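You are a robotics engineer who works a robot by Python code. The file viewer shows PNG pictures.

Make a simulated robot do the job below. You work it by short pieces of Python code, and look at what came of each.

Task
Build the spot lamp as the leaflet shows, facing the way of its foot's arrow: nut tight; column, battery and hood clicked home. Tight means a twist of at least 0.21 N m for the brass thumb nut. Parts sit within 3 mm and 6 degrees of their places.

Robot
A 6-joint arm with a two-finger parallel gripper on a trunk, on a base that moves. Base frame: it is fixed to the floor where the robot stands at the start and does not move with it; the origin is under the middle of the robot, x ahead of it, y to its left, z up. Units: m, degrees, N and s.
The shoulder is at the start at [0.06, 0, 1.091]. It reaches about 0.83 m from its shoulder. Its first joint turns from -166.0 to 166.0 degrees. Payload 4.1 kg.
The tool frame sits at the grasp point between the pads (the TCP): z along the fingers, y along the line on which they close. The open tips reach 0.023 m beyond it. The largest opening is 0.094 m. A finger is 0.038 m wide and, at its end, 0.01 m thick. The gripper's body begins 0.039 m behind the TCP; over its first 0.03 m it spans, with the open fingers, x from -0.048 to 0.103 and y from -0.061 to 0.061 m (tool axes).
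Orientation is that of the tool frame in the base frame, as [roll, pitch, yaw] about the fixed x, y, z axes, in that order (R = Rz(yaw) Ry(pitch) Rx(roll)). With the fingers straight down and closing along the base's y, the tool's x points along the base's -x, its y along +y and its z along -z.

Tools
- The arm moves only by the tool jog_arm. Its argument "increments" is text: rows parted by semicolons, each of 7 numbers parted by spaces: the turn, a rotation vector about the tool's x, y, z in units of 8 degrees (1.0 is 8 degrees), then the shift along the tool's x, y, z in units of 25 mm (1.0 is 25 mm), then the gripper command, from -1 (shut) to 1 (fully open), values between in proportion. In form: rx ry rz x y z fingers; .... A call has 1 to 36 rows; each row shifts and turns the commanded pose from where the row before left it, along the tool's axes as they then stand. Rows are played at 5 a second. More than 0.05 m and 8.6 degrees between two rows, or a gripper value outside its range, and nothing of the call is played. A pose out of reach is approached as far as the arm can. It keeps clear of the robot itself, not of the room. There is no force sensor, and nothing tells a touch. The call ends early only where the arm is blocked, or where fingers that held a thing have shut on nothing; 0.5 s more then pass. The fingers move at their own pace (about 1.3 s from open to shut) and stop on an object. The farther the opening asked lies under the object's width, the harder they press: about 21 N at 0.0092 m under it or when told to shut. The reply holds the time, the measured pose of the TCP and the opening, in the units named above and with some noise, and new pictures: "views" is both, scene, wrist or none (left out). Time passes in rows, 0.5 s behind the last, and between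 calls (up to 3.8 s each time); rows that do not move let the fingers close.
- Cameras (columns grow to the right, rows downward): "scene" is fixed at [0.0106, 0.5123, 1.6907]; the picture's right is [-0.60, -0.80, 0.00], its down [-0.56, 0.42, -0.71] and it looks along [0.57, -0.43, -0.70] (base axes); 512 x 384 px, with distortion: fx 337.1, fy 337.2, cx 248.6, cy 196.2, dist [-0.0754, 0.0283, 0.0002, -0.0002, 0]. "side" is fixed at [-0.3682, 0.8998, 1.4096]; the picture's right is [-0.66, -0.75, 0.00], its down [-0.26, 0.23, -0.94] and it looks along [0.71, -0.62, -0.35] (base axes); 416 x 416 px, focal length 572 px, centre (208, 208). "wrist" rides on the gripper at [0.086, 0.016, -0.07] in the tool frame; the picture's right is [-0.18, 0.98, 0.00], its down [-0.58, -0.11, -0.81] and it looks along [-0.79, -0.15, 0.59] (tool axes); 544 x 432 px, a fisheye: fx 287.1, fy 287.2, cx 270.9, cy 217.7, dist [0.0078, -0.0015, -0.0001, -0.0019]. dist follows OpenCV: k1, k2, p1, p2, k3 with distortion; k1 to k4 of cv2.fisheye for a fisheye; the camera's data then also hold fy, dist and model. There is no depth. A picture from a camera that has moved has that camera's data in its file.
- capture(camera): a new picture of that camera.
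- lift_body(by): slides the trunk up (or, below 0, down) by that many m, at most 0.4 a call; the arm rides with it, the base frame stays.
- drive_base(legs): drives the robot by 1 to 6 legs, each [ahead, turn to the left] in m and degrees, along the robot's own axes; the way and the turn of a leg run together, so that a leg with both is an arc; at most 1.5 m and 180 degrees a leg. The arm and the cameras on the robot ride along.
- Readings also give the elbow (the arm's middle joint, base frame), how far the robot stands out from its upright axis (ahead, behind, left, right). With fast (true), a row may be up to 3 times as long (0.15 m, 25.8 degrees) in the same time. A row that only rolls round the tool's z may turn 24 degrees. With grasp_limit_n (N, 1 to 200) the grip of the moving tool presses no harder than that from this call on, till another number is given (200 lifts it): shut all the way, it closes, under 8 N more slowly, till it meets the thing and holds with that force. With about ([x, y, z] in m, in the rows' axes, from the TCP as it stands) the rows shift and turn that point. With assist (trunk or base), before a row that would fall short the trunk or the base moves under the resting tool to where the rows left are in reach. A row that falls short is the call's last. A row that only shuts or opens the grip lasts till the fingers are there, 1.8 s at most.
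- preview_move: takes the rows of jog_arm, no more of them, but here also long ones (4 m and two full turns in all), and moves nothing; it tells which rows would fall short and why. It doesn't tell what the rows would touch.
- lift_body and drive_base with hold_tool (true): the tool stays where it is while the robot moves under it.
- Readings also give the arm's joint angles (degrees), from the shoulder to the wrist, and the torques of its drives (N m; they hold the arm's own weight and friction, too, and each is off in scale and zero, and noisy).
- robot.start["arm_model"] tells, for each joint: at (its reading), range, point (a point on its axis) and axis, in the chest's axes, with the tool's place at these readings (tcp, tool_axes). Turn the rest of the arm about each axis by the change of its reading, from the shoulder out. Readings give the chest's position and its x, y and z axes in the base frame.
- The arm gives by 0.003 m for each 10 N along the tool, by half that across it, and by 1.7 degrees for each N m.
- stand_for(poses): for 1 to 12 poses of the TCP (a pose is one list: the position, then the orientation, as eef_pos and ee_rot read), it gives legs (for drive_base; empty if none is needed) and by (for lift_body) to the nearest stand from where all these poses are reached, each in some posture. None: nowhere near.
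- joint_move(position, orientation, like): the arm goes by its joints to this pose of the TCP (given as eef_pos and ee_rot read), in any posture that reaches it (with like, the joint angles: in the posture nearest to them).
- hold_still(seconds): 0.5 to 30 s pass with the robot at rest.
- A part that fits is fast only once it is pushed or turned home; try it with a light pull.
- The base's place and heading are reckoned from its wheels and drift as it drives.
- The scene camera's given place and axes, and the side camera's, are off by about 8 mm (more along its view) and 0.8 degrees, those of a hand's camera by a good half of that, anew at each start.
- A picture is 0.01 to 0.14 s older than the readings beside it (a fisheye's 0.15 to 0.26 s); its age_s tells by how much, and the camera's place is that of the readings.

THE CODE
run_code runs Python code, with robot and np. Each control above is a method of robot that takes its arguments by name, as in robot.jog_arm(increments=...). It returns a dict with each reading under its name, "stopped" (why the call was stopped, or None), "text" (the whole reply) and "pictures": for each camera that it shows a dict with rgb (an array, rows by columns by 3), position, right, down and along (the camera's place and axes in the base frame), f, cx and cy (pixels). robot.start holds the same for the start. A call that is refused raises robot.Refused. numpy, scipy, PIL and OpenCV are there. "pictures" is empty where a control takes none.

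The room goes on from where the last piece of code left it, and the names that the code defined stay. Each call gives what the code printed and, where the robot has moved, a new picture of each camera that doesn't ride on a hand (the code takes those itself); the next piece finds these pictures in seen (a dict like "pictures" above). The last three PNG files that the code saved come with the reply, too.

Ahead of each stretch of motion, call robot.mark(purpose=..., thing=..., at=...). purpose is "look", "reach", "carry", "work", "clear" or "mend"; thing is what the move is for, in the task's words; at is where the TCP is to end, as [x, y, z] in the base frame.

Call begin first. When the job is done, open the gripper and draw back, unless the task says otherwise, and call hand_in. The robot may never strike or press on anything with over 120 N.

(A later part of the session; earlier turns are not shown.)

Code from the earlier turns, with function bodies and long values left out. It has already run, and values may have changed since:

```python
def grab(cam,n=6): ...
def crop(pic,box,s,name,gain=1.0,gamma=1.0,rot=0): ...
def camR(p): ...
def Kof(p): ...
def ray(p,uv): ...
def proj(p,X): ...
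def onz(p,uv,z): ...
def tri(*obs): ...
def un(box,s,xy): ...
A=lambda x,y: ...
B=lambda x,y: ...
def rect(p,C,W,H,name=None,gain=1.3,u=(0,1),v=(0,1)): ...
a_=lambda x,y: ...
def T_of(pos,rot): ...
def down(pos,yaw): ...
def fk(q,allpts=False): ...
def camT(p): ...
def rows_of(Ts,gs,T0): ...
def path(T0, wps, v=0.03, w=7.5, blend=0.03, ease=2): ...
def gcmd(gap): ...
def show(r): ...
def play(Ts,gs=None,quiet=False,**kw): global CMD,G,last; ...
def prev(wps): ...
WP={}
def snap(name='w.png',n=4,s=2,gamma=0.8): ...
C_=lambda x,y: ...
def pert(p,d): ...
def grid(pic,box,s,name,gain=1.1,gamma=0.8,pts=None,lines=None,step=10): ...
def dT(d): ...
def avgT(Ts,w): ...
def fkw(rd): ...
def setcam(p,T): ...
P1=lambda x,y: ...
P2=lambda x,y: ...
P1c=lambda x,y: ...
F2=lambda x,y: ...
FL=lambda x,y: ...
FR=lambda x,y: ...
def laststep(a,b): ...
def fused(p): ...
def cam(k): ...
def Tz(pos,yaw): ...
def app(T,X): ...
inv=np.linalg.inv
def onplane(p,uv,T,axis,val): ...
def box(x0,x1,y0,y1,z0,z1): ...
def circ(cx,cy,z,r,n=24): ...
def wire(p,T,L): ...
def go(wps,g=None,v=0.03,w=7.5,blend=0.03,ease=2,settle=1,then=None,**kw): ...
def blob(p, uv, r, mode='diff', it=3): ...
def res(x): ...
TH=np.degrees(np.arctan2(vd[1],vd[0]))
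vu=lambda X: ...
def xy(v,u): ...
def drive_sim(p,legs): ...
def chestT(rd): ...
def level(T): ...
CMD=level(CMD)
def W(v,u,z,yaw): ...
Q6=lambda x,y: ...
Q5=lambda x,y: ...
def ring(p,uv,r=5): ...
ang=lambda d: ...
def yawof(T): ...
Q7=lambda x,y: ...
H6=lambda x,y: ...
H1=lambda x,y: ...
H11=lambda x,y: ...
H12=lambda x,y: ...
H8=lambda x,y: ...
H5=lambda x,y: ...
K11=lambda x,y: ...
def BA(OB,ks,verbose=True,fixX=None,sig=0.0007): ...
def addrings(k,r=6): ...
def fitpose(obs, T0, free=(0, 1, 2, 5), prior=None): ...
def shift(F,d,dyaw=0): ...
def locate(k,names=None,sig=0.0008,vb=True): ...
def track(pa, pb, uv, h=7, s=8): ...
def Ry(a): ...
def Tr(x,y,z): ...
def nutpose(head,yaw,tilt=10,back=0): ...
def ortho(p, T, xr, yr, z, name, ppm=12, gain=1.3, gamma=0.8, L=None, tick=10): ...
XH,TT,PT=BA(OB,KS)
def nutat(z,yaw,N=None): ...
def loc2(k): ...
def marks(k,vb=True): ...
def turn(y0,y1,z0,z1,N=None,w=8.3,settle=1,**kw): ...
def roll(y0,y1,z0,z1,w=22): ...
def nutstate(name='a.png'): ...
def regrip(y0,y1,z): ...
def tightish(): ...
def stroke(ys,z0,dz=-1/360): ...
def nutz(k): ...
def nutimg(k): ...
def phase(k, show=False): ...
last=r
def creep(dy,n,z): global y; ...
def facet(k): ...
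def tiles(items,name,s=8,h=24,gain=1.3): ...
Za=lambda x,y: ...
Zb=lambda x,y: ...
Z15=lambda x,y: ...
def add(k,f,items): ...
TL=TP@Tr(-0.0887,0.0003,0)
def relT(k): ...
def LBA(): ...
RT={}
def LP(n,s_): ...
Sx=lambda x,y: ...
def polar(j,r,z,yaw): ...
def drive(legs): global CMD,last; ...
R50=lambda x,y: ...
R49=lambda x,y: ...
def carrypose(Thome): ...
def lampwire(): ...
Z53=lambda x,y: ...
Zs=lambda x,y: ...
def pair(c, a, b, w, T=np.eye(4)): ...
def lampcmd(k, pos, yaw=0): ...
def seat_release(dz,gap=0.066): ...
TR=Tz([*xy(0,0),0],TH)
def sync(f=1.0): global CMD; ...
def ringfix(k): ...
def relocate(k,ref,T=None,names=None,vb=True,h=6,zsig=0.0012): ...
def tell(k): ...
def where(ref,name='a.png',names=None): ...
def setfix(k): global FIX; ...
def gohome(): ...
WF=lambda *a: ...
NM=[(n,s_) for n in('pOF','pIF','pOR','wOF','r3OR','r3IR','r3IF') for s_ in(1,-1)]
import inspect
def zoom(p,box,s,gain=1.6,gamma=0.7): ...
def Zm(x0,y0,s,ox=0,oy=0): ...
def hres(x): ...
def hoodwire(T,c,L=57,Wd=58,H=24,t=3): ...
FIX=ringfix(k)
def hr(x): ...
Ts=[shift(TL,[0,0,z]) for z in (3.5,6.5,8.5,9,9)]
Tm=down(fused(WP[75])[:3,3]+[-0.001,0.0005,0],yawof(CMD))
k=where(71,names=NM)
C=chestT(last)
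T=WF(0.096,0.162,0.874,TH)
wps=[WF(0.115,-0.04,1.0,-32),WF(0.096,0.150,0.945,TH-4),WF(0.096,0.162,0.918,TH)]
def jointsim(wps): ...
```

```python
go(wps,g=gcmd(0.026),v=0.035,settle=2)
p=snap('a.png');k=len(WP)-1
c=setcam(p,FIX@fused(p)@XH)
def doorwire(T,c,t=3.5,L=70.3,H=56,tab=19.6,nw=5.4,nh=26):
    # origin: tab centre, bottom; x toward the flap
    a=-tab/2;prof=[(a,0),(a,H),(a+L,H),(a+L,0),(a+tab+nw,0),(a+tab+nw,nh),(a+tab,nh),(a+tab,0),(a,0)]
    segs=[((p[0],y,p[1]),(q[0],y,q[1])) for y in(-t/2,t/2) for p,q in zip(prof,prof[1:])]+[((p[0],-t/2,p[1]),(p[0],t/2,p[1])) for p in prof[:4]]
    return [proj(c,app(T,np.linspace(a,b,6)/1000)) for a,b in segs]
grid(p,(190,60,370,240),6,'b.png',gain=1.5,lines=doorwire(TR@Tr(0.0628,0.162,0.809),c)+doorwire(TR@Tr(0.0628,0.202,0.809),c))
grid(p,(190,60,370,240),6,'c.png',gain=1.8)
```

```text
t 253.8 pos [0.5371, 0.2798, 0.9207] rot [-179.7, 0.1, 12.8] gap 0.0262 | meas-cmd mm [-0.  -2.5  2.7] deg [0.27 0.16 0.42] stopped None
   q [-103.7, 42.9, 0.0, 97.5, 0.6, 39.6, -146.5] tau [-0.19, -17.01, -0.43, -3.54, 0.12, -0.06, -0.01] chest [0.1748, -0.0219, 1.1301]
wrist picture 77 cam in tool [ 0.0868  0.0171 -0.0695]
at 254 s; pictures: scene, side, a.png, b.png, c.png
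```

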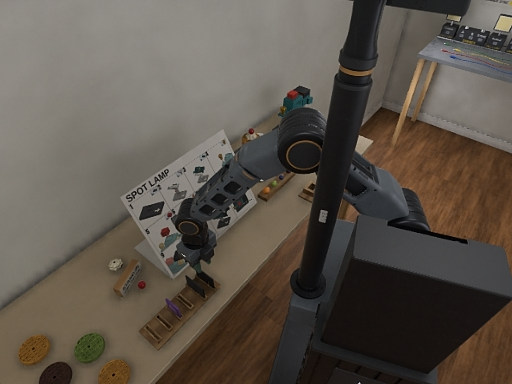

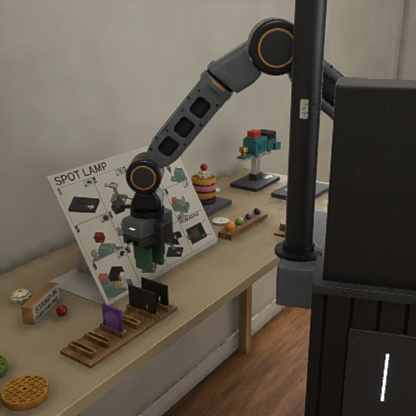

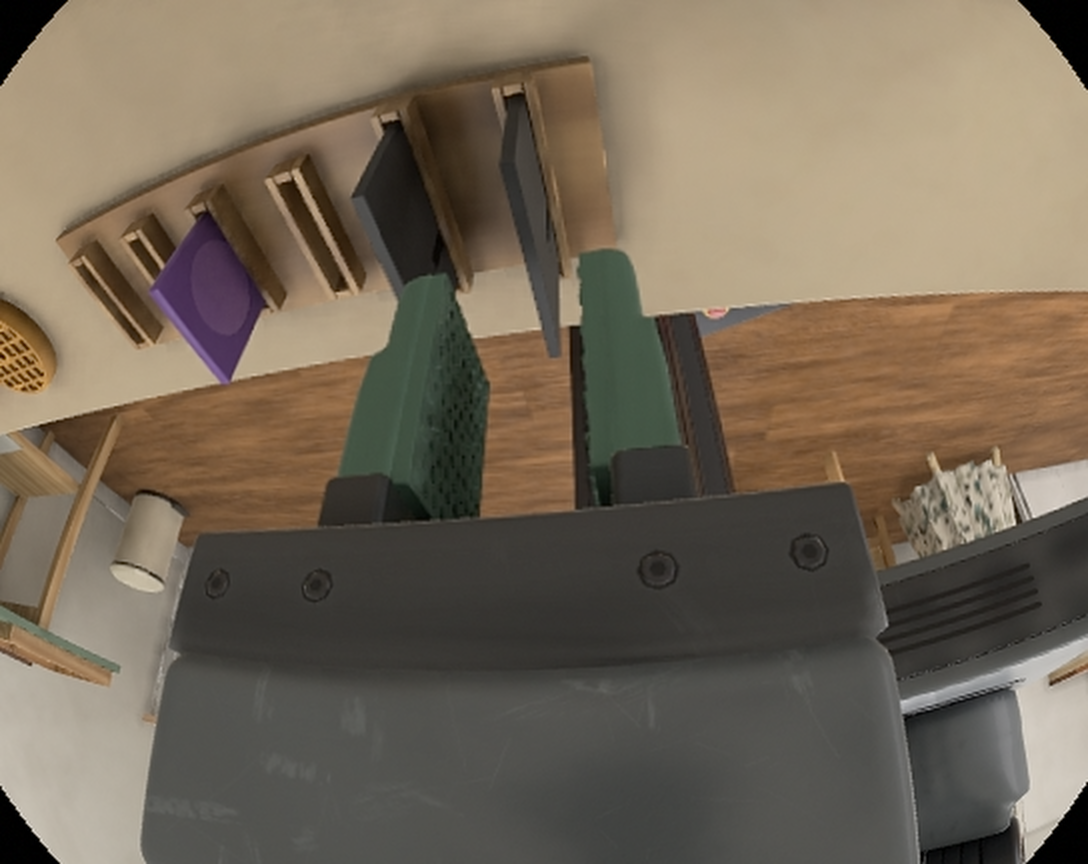

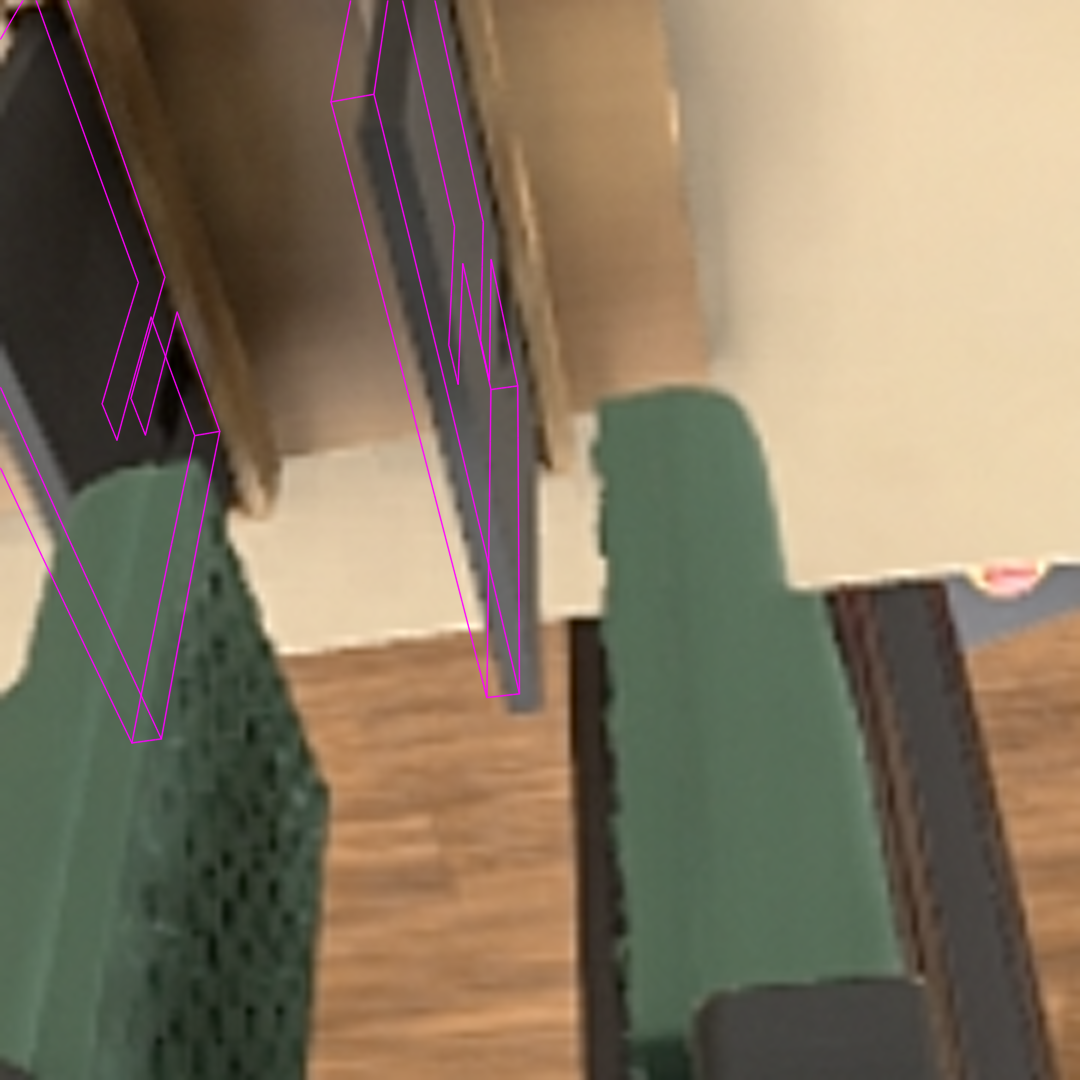

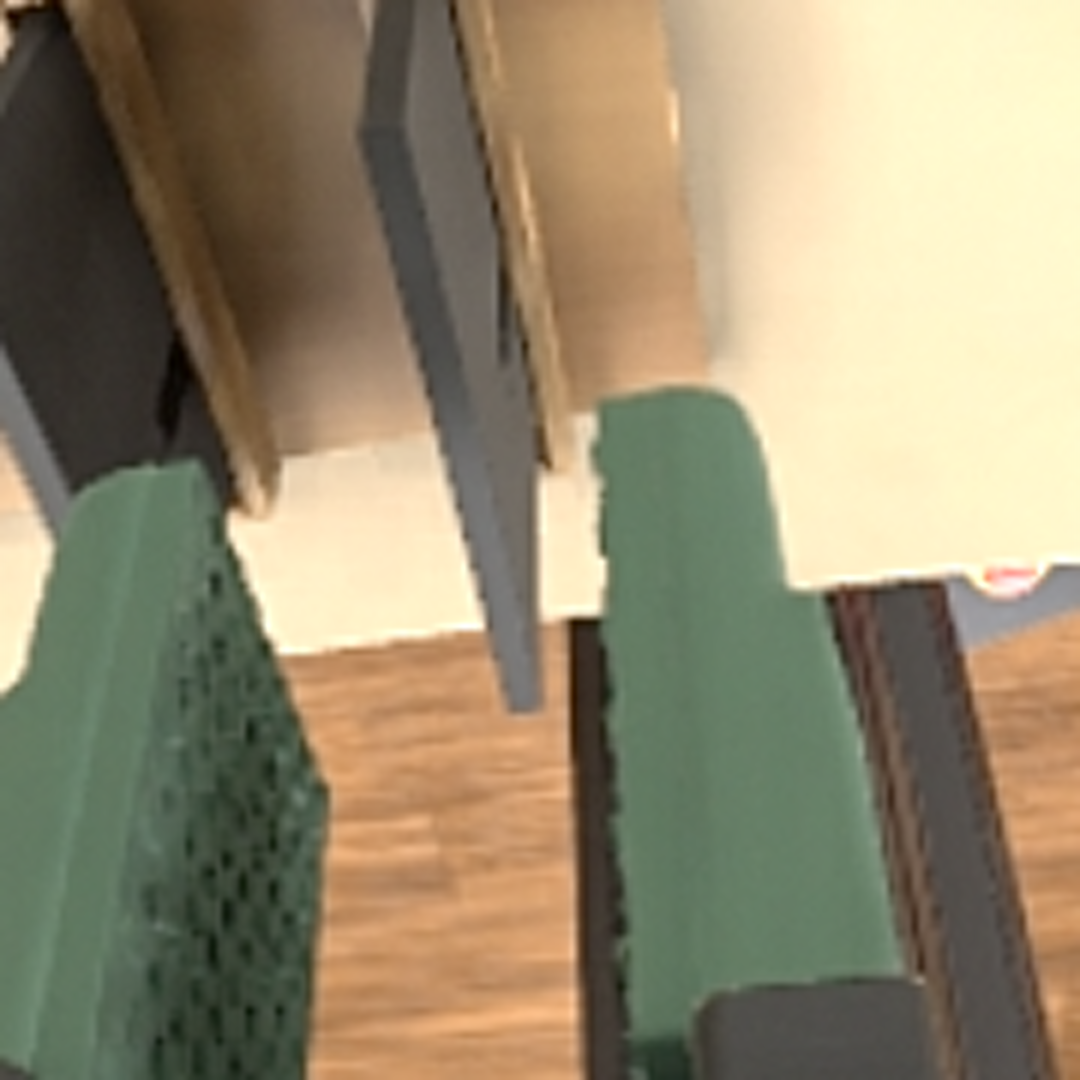

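```python
F=fused(WP[77]);c=setcam(WP[77],F@XH);Fl=level(F);zc=Zm(190,60,6)
for nm,uv in [('fl',(357,131)),('fr',(403,127)),('rl',(508,714)),('rr',(543,711))]:
    print(nm,np.round(app(inv(Fl),onz(c,zc(*uv),0.865))*1000,1))
print(np.round(app(inv(Fl),onz(c,F2(358,195),0.865))*1000,1))
for k,nm in ((50,'a.png'),(57,'b.png'),(51,'c.png')):
    c_=cam(k);L=doorwire(TR@Tr(0.0628,0.162,0.809),c_)+doorwire(TR@Tr(0.0628,0.202,0.809),c_)
    grid(WP[k],(170,0,350,150),7,nm,gain=2,lines=L)
```

```text
fl [24.8 -3.3 55.7]
fr [24.4  0.4 55.7]
rl [-45.4  -3.4  55.7]
rr [-45.6   0.4  55.7]
[ 24.5 -40.7  55.7]
at 254 s; pictures: a.png, b.png, c.png
```

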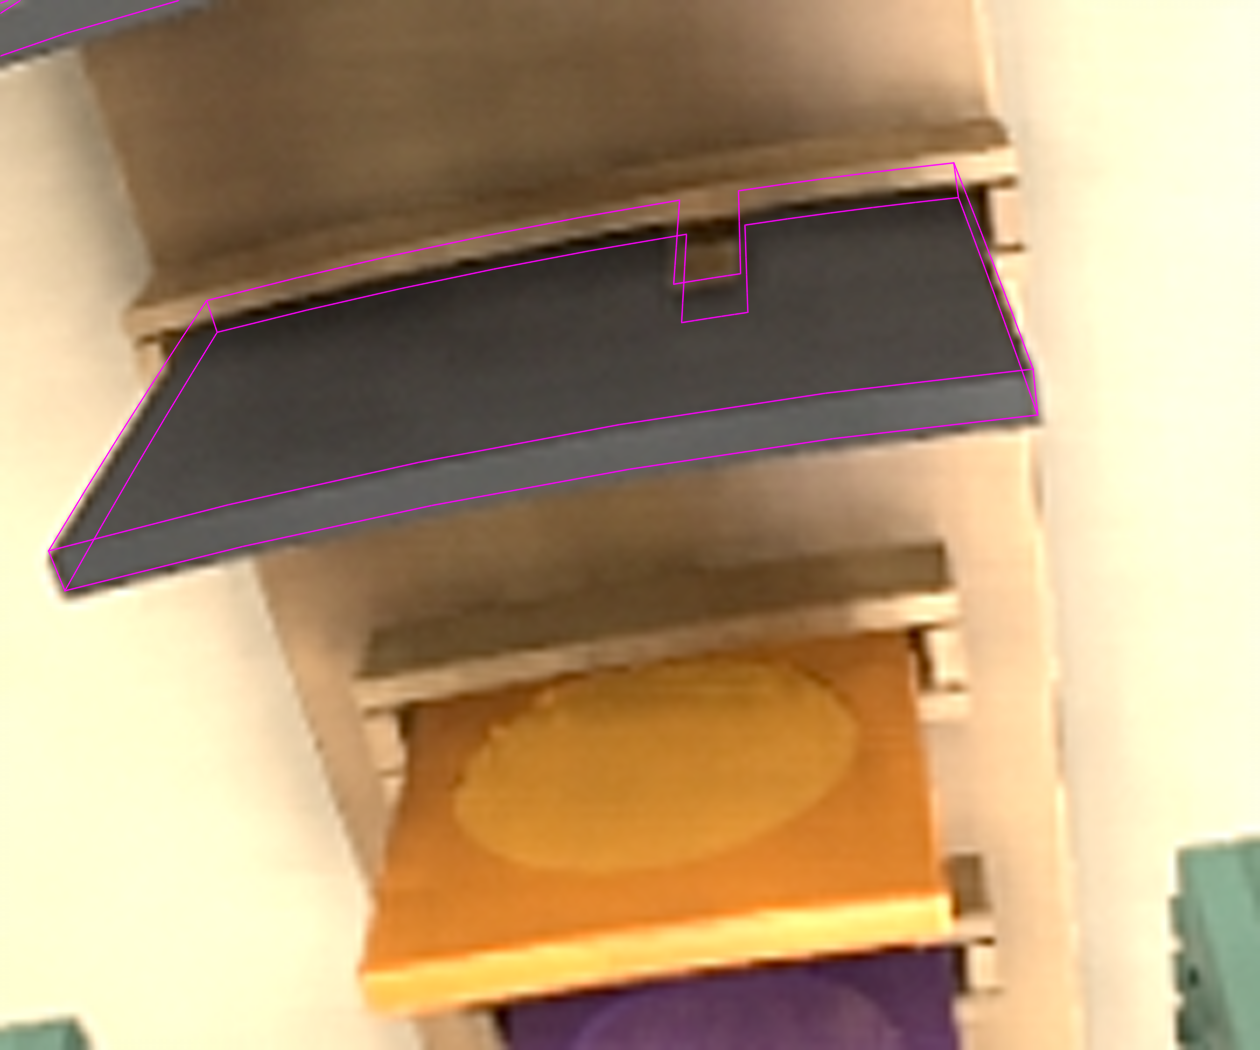

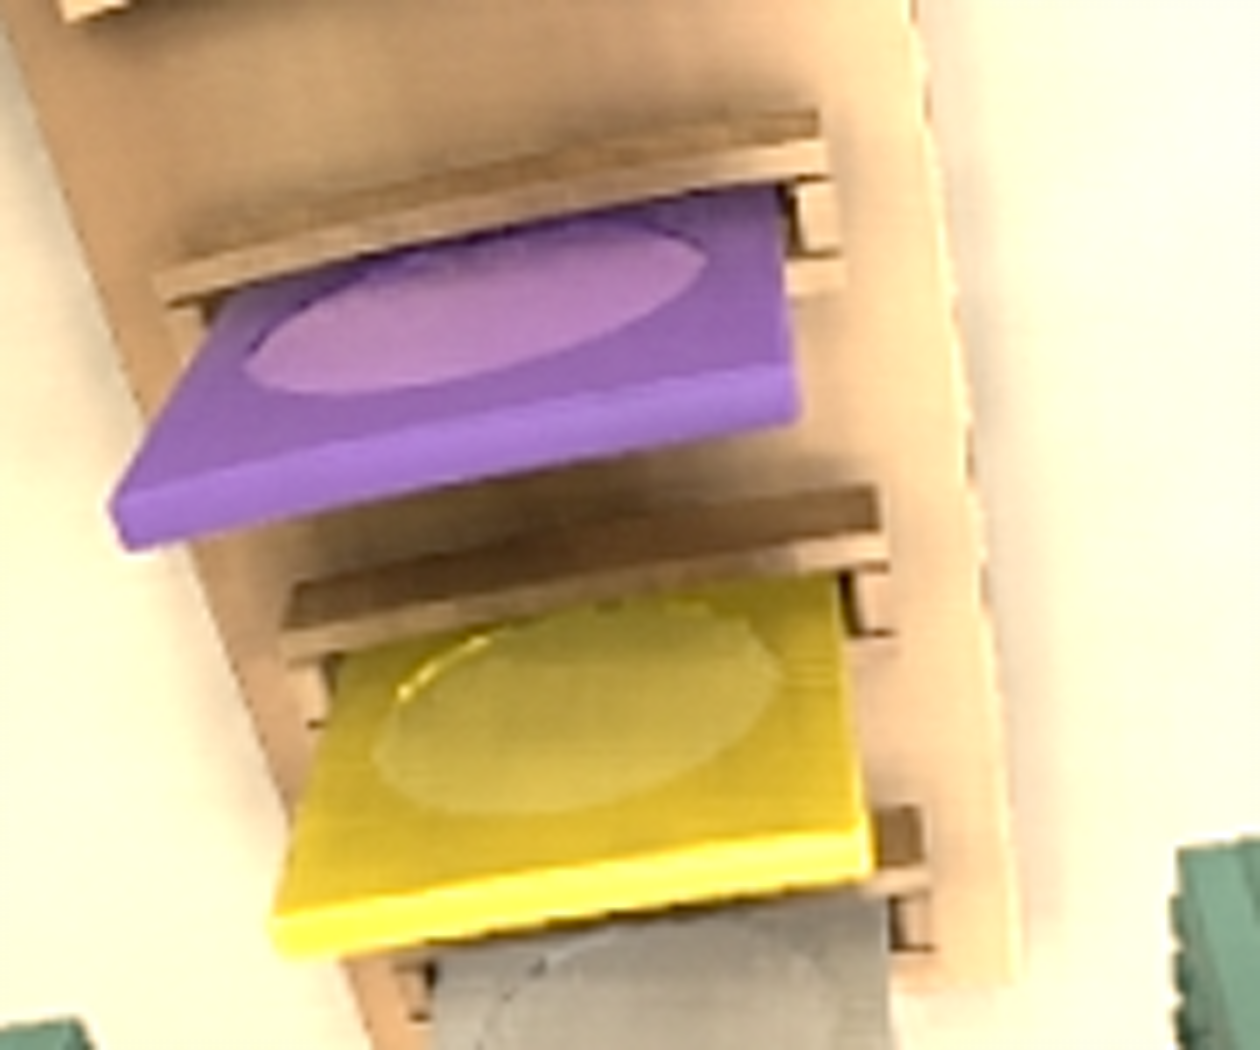

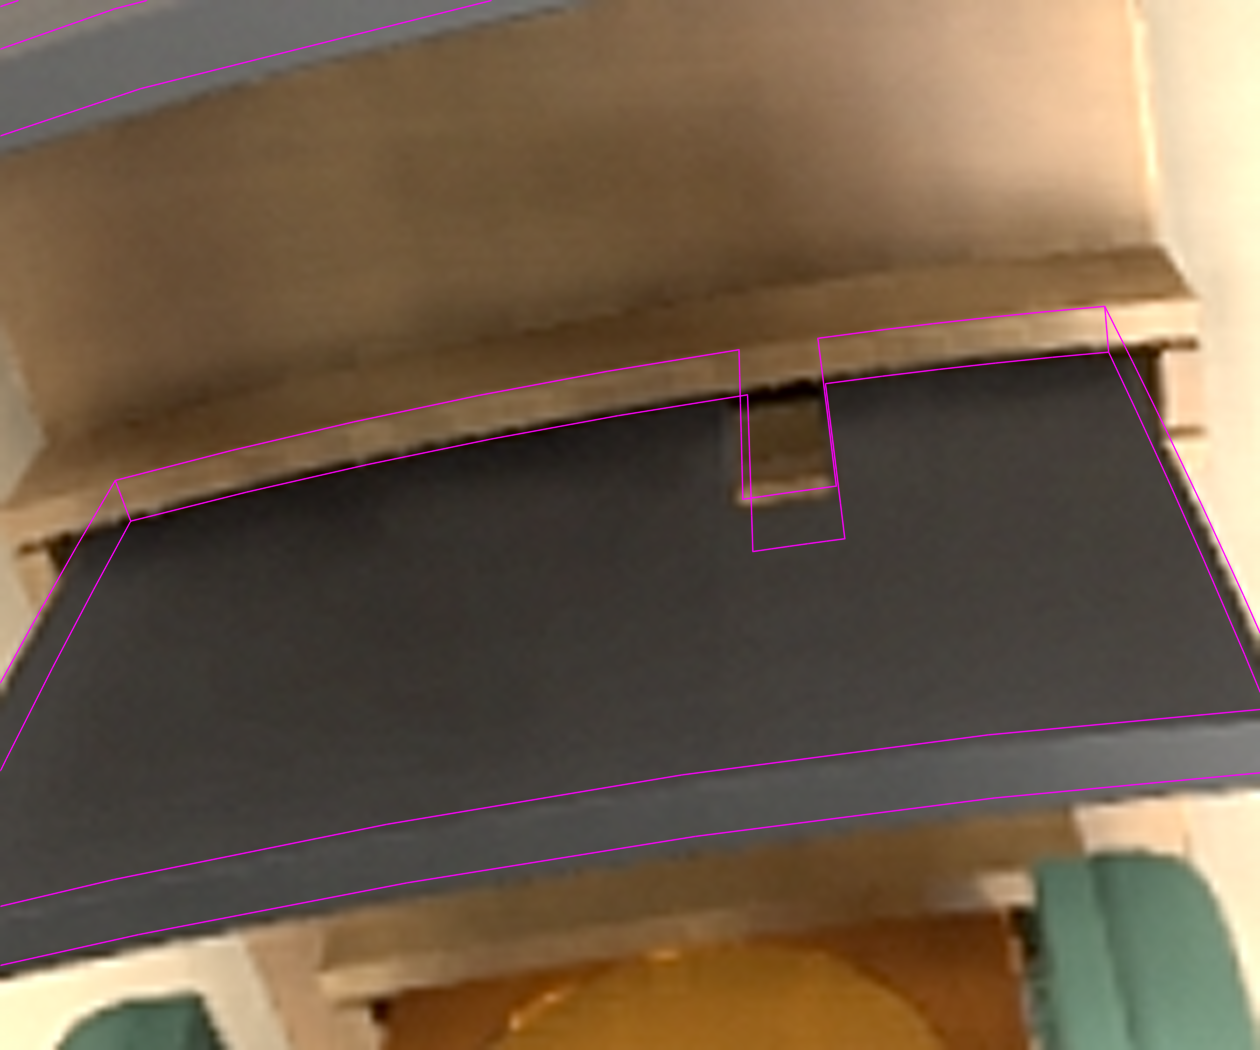

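```python
sync(0.6)
T=shift(Fl,[-1.6,-1.1,0],0.3);T[2,3]=0.8715
go(T,v=0.02,then=-1)
p=snap('a.png');k=len(WP)-1
grid(p,(190,60,370,270),5,'b.png',gain=1.8)
```

```text
sync [ 0.1 -3.2  2.7]
t 256.1 pos [0.5334, 0.2829, 0.8721] rot [-179.7, 0.1, 12.8] gap 0.0028 | meas-cmd mm [-2.   1.8  0.6] deg [ 0.27  0.16 -0.24] stopped None
   q [-104.3, 49.3, 0.0, 96.2, 0.7, 34.4, -146.1] tau [-0.17, -16.94, -0.67, -3.11, 0.07, -0.02, 0.07] chest [0.1748, -0.0217, 1.1301]
wrist picture 78 cam in tool [ 0.0876  0.0164 -0.0696]
at 256 s; pictures: scene, side, a.png, b.png
```

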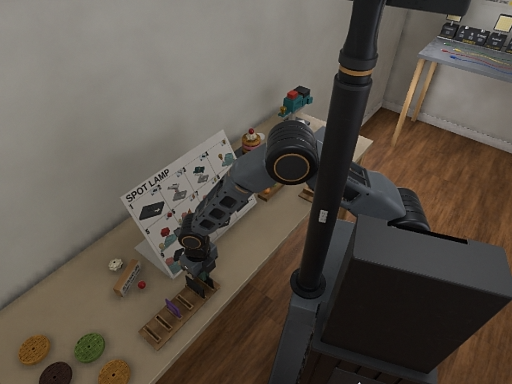

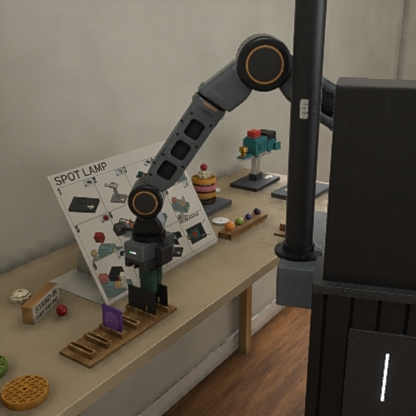

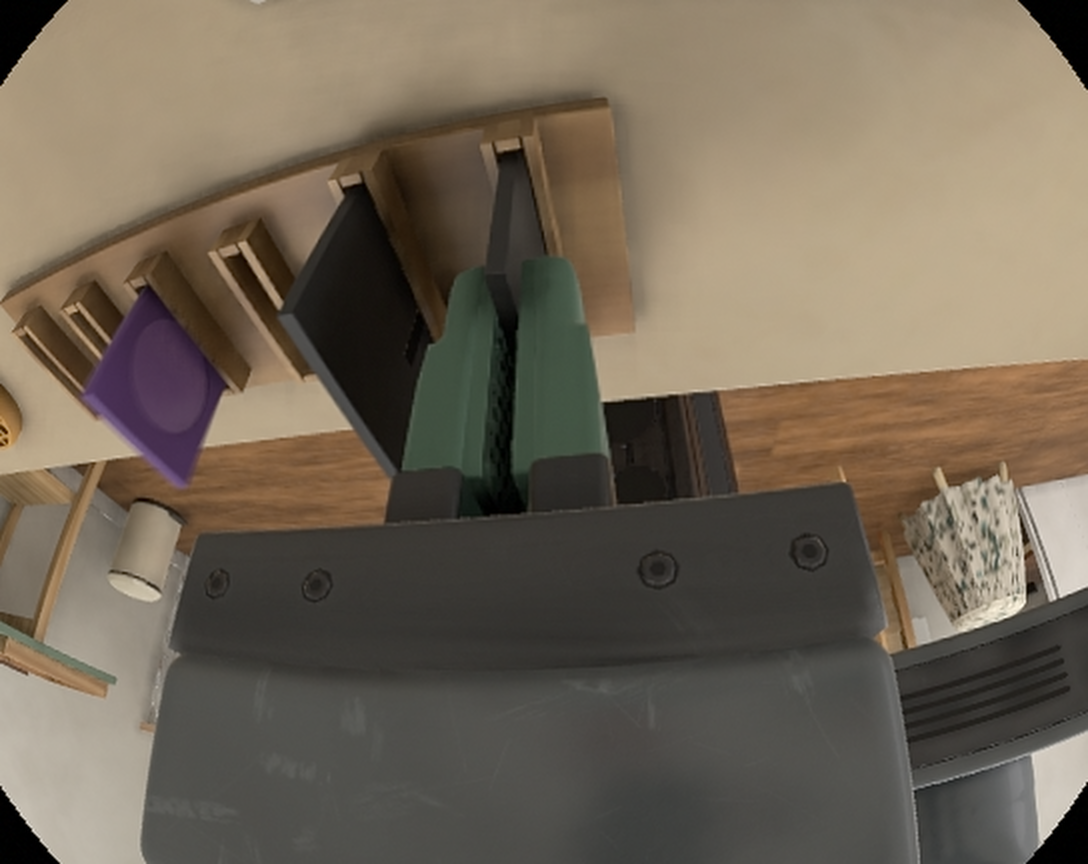

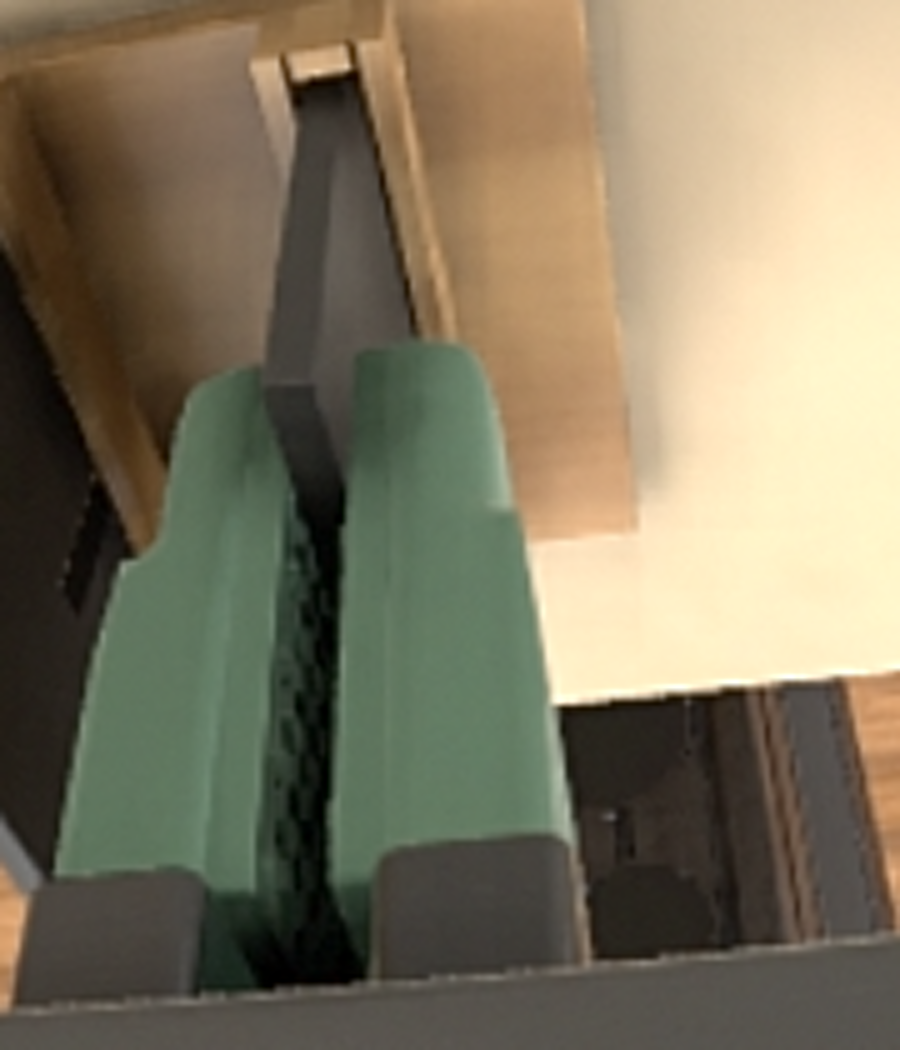

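```python
def pocket(s): return Tz([0.1628,0.0383*s,0],13.9*s)
Th=TL@pocket(1)@down([0.034,0,0.165],0)
wps=[shift(TR,[0,0,60]),WF(0.11,0.0,1.01,-20),WF(0.17,-0.22,1.06,-45),carrypose(Th)]
jointsim(wps);prev(wps)
```

```text
-104 -146 [0.094 0.161 0.887] leaflet margin 0.039
-104 -146 [0.094 0.158 0.916] leaflet margin 0.055
-101 -143 [0.097 0.131 0.946] leaflet margin 0.07
-96 -139 [0.101 0.09  0.966] leaflet margin 0.083
-91 -135 [0.105 0.048 0.987] leaflet margin 0.087
-86 -132 [0.11  0.006 1.006] leaflet margin 0.092
-80 -132 [ 0.12  -0.037  1.018] leaflet margin 0.089
-74 -133 [ 0.132 -0.081  1.028] leaflet margin 0.084
-68 -134 [ 0.144 -0.125  1.038] leaflet margin 0.081
-62 -134 [ 0.156 -0.169  1.048] leaflet margin 0.077
-57 -134 [ 0.169 -0.213  1.058] leaflet margin 0.074
-53 -134 [ 0.187 -0.255  1.064] leaflet margin 0.064
-50 -133 [ 0.206 -0.297  1.068] leaflet margin 0.052
-46 -132 [ 0.226 -0.339  1.073] leaflet margin 0.041
-44 -131 [ 0.239 -0.368  1.076] leaflet margin 0.033
-43 -131 [ 0.245 -0.382  1.077] leaflet margin 0.03
every row is in reach
at 257 s; pictures: scene, side
```

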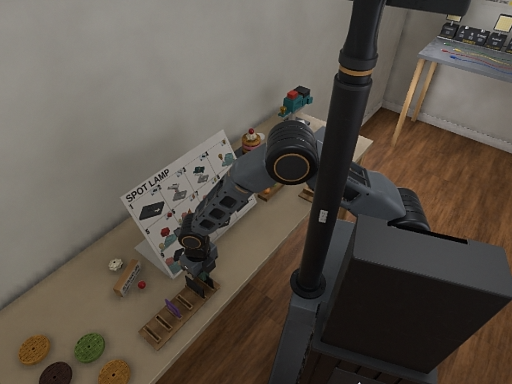

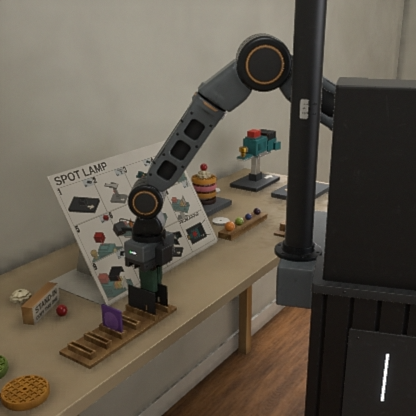

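```python
Tg=TL@pocket(1)@down([0.034,0,0.066],0);robot.mark(purpose='carry',thing='first barn door',at=(inv(FIX)@Tg)[:3,3].tolist())
sync(0.6);wps[0]=shift(TR,[0,0,62])
go(wps,v=0.035,ease=3,settle=0)
gohome()
p=snap('a.png');k=len(WP)-1;FIXold=FIX.copy()
FIX=ringfix(k)
print(np.round((inv(TL)@FIX@fused(p))[:3,3]*1000,1),np.round((inv(TL)@FIXold@fused(p))[:3,3]*1000,1))
```

```text
sync [-1.8  1.5  0.7]
t 262.1 pos [0.8023, -0.2156, 1.0739] rot [179.6, 0.1, -62.9] gap 0.0028 | meas-cmd mm [ 2.6  1.  -3.3] deg [-0.09  0.4   0.32] stopped None
   q [-43.4, 54.7, 0.0, 46.7, -0.2, 79.0, -130.6] tau [-0.36, -20.74, -0.58, -4.83, 0.05, -0.07, 0.06] chest [0.1747, -0.0218, 1.1301]
leg 0.4533313245464162 0.28028603216201853
t 264.9 pos [1.0504, -0.6003, 1.0736] rot [179.6, -0.1, -62.8] gap 0.0028 | meas-cmd mm [ 3.   0.6 -4.7] deg [-0.27  0.31  0.36] stopped None
   q [-43.5, 54.6, 0.0, 46.7, -0.2, 78.9, -130.6] tau [-0.01, -20.39, -0.45, -5.03, -0.03, -0.07, 0.07] chest [0.4222, -0.4068, 1.1311]
base [0.4233, -0.4016, -56.9]
wrist picture 79 cam in tool [ 0.0863  0.0161 -0.0698]
rings (np.float32(25.37029), np.float64(1.0), np.float64(-20.0))
[199.4  47.4 161.3] [198.   49.9 161.3]
at 265 s; pictures: scene, side, a.png
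```

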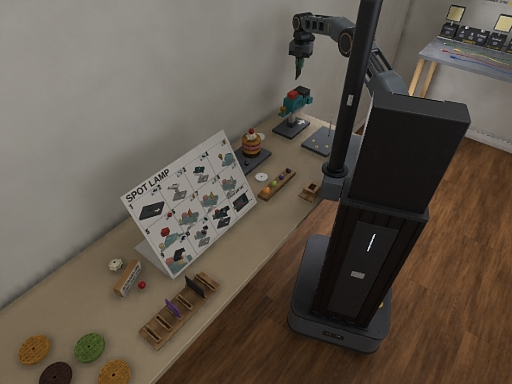

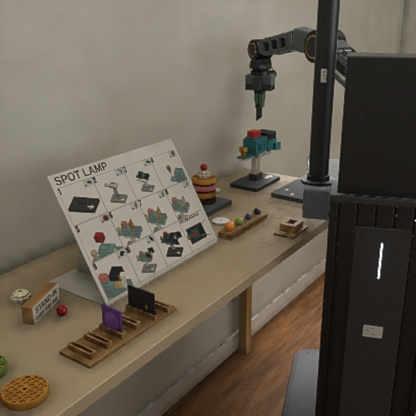

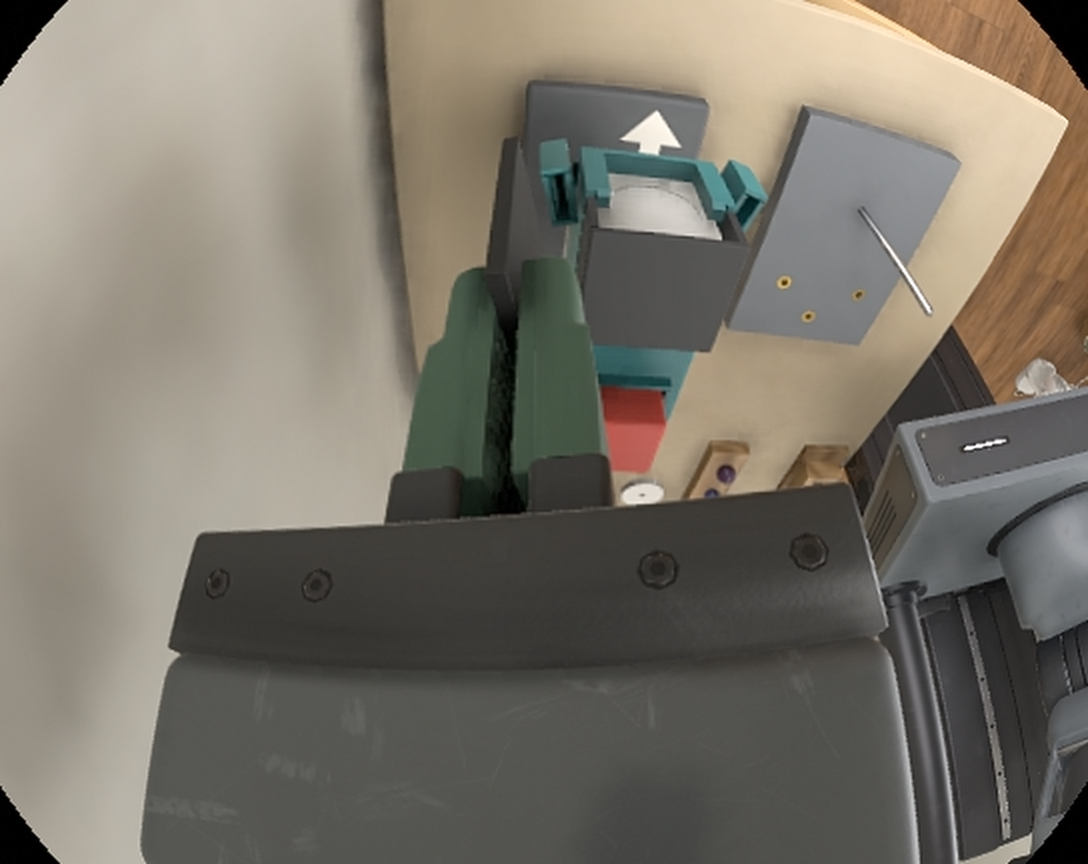

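```python
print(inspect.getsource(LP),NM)
T0=inv(TL)@FIXold@fused(WP[79])
for ref in (68,65,76):
    relocate(79,ref,T=T0,names=NM);tell(79)
c76=setcam(WP[76],RT[76]@XH);c79=setcam(WP[79],RT[79]@XH);c75=setcam(WP[75],RT[75]@XH)
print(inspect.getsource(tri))
grid(WP[79],(235,50,395,190),8,'a.png',gain=1.6,pts=proj(c79,np.array([LP(*n) for n in NM])),lines=hoodwire(Tr(0.1441,0,0.0403),c79,L=55.6,Wd=59.2,H=24))
grid(WP[79],(235,60,300,145),14,'b.png',gain=2)
grid(WP[76],(180,10,340,160),7,'c.png',gain=1.6,lines=hoodwire(Tr(0.1441,0,0.0403),c76,L=55.6,Wd=59.2,H=24))
```

```text
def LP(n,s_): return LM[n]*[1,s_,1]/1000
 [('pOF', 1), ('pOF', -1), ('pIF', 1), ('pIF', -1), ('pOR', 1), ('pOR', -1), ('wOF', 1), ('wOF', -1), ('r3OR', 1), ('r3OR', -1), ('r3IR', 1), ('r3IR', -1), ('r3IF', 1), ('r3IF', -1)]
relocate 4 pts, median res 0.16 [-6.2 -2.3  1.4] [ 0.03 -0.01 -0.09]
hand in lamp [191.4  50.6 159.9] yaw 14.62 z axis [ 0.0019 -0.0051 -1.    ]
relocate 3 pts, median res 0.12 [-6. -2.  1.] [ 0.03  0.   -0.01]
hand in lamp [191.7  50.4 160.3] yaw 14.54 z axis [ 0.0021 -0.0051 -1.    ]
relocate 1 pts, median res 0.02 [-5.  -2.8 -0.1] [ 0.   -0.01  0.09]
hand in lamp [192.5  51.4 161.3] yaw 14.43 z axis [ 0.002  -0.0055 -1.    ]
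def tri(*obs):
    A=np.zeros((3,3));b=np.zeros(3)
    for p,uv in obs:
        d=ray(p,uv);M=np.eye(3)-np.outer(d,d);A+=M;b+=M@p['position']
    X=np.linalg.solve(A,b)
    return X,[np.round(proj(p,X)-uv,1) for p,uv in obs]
at 265 s; pictures: a.png, b.png, c.png
```

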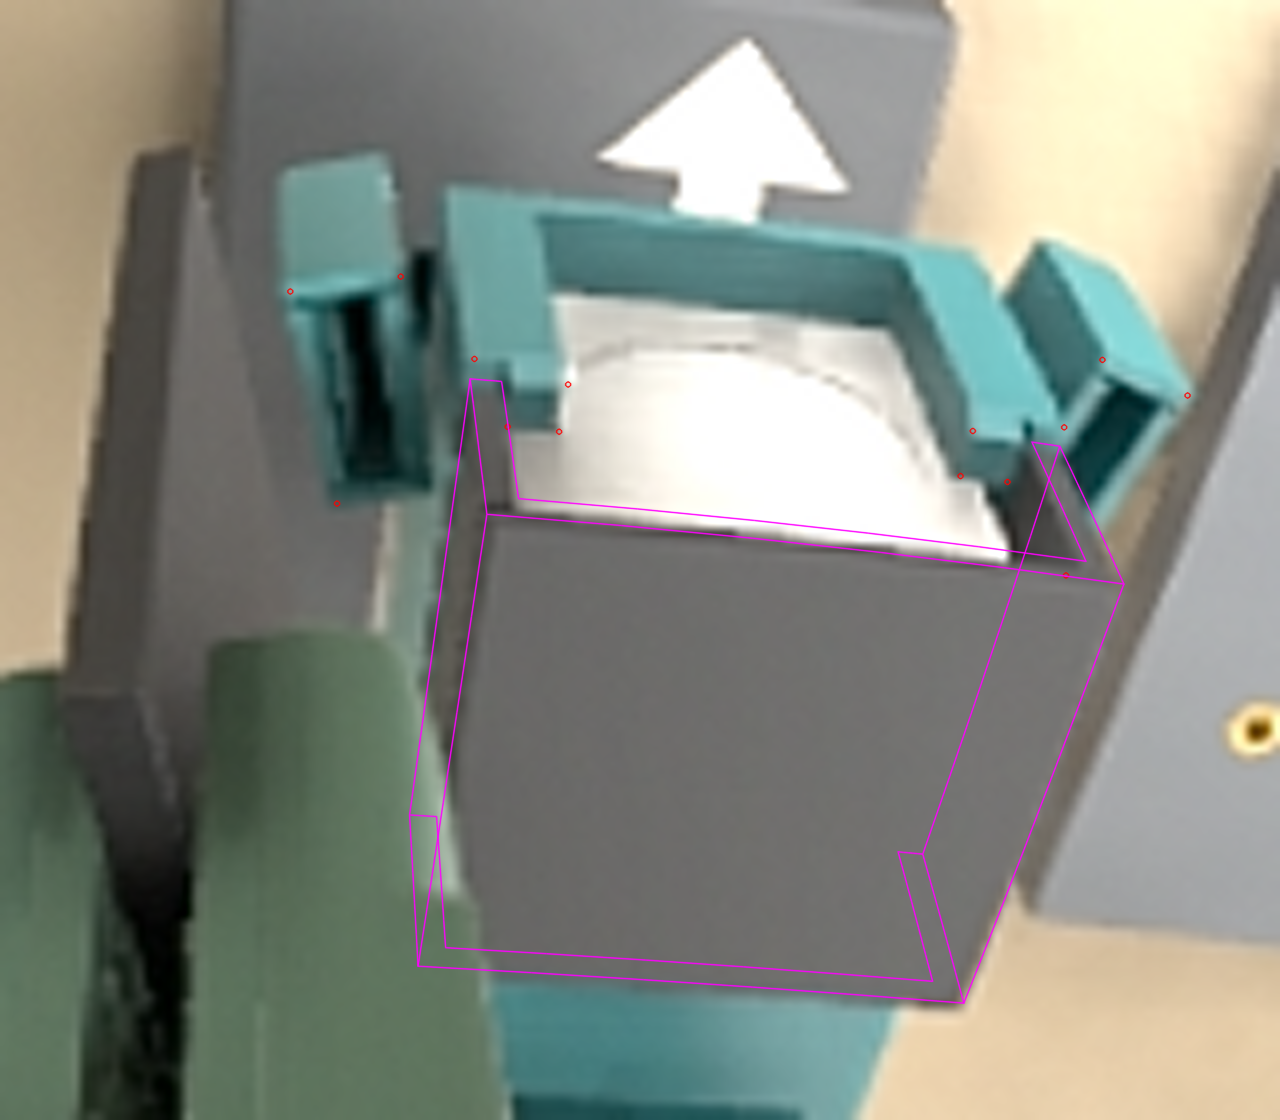

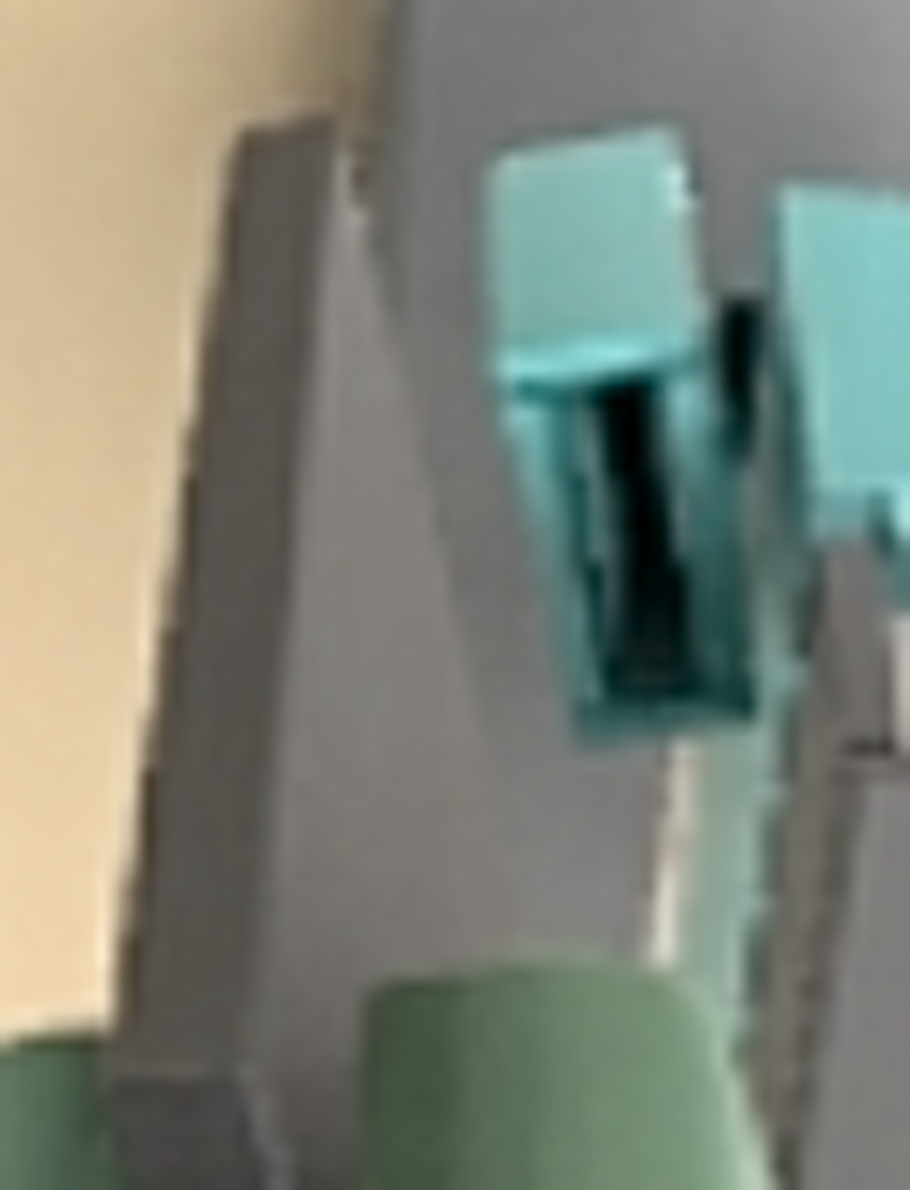

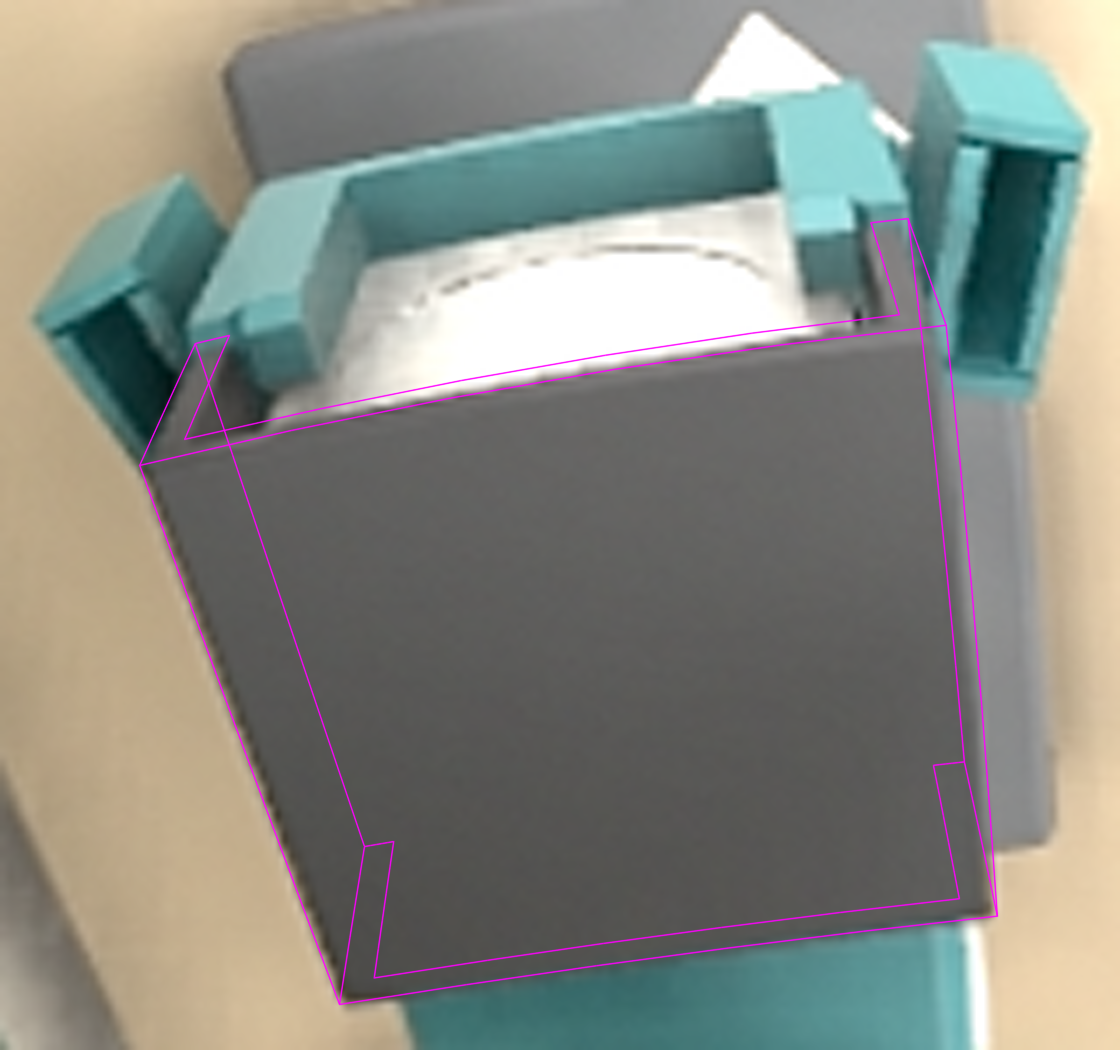

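```python
T1=RT[79].copy()
for ref in (65,66,76,68):
    relocate(79,ref,T=T1,names=NM);tell(79)
ct=setcam(WP[79],XH);zb=Zm(235,60,14)
def doorfit(top,bot,F,ztop=0.865):
    # corners of the front edge, in the tool frame; F: tool pose at the grasp
    c=setcam(WP[79],F@XH);A=np.array([onz(c,u,ztop) for u in top]);a=app(inv(F),A);print('top',np.round(a*1000,2).tolist())
    up=F[:3,:3].T@[0,0,1.];ex=np.cross(up,[0,1,0]);ex*=np.sign(ex[0])
    b=[]
    for u in bot:
        d=ray(ct,u);b.append(ct['position']+d*((a.mean(0)-ct['position'])@ex)/(d@ex))
    b=np.array(b);print('bottom',np.round(b*1000,2).tolist(),'height',np.linalg.norm(a.mean(0)-b.mean(0)),'up',up);return a.mean(0),b.mean(0),ex
a,b,ex=doorfit([zb(104,1078),zb(240,1070)],[zb(235,128),zb(338,113)],fused(WP[78]))
zq=Zm(190,60,5)
print(tri((cam(77),zc(380,129)),(cam(78),zq(289,385))))
print(tri((cam(77),F2(358,195)),(cam(78),F2(286,318))))
print('slip?',zq(289,385),zb(172,1074))
```

```text
relocate 3 pts, median res 0.09 [-0.9  0.7  0.9] [ 0.02  0.01 -0.11]
hand in lamp [191.8  50.5 160.5] yaw 14.55 z axis [ 0.002  -0.0051 -1.    ]
relocate 3 pts, median res 0.13 [-1.3  0.7  1. ] [ 0.03  0.01 -0.16]
hand in lamp [191.5  50.3 160.3] yaw 14.59 z axis [ 0.002 -0.005 -1.   ]
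relocate 1 pts, median res 0.0 [0. 0. 0.] [0. 0. 0.]
hand in lamp [192.5  51.4 161.3] yaw 14.43 z axis [ 0.002  -0.0055 -1.    ]
relocate 4 pts, median res 0.13 [-1.6  0.5  1.9] [ 0.02  0.   -0.19]
hand in lamp [191.1  50.5 159.5] yaw 14.62 z axis [ 0.0019 -0.0051 -1.    ]
top [[27.83, -1.8, 7.09], [27.42, 1.58, 7.07]]
bottom [[27.81, -1.8, 64.41], [27.81, 1.98, 64.09]] height 0.05716508157285762 up [-0.0032 -0.0062 -1.    ]
(array([0.5626, 0.287 , 0.8681]), [array([-2.8, -0.3]), array([3.9, 0.4])])
(array([0.5616, 0.3205, 0.8793]), [array([-3.3, -2. ]), array([4.7, 2.6])])
slip? [247.4 136.6] [246.8214 136.25  ]
at 265 s; pictures: none, as the robot has not moved
```

```python
relocate(79,65,T=T1,names=NM);setfix(79)
sync(0.6)
tg=app(pocket(1),np.array([0.0324,0.0002,0.101]))*1000;print(tg)
go(lampcmd(79,tg,14.3),v=0.022,settle=2)
p=snap('a.png');k=len(WP)-1
for ref in (66,68,79):
    relocate(k,ref,names=NM);tell(k)
c=setcam(p,RT[k]@XH)
grid(p,(235,60,405,220),7,'b.png',gain=1.6,pts=proj(c,np.array([LP(*n) for n in NM])),lines=hoodwire(Tr(0.1441,0,0.0403),c,L=55.6,Wd=59.,H=24))
```

```text
relocate 3 pts, median res 0.09 [-0.9  0.7  0.9] [ 0.02  0.01 -0.11]
sync [ 2.8  0.6 -3.9]
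[194.2032  46.2775 101.    ]
t 266.4 pos [1.0453, -0.6033, 1.0166] rot [179.6, 0.1, -62.9] gap 0.0028 | meas-cmd mm [-0.2  0.6  0.1] deg [-0.09  0.4   0.18] stopped None
   q [-43.1, 56.9, 0.0, 52.6, -0.2, 70.8, -130.9] tau [-0.14, -20.58, -0.64, -4.82, 0.02, -0.05, 0.09] chest [0.4222, -0.4068, 1.1311]
wrist picture 80 cam in tool [ 0.0866  0.0146 -0.0685]
relocate 1 pts, median res 0.0 [-0.3 -1.   0. ] [ 0.   -0.    0.02]
hand in lamp [193.6  46.9 102.8] yaw 14.44 z axis [ 0.0006 -0.0066 -1.    ]
relocate 2 pts, median res 2.65 [-3.1  1.4 -0.1] [ 0.04  0.   -0.47]
hand in lamp [191.5  43.9 102.9] yaw 14.92 z axis [ 0.0005 -0.0061 -1.    ]
relocate 8 pts, median res 0.27 [-0.2 -1.  -0.1] [ 0.    0.01 -0.15]
hand in lamp [193.7  46.9 102.9] yaw 14.6 z axis [ 0.0008 -0.0066 -1.    ]
at 266 s; pictures: scene, side, a.png, b.png
```

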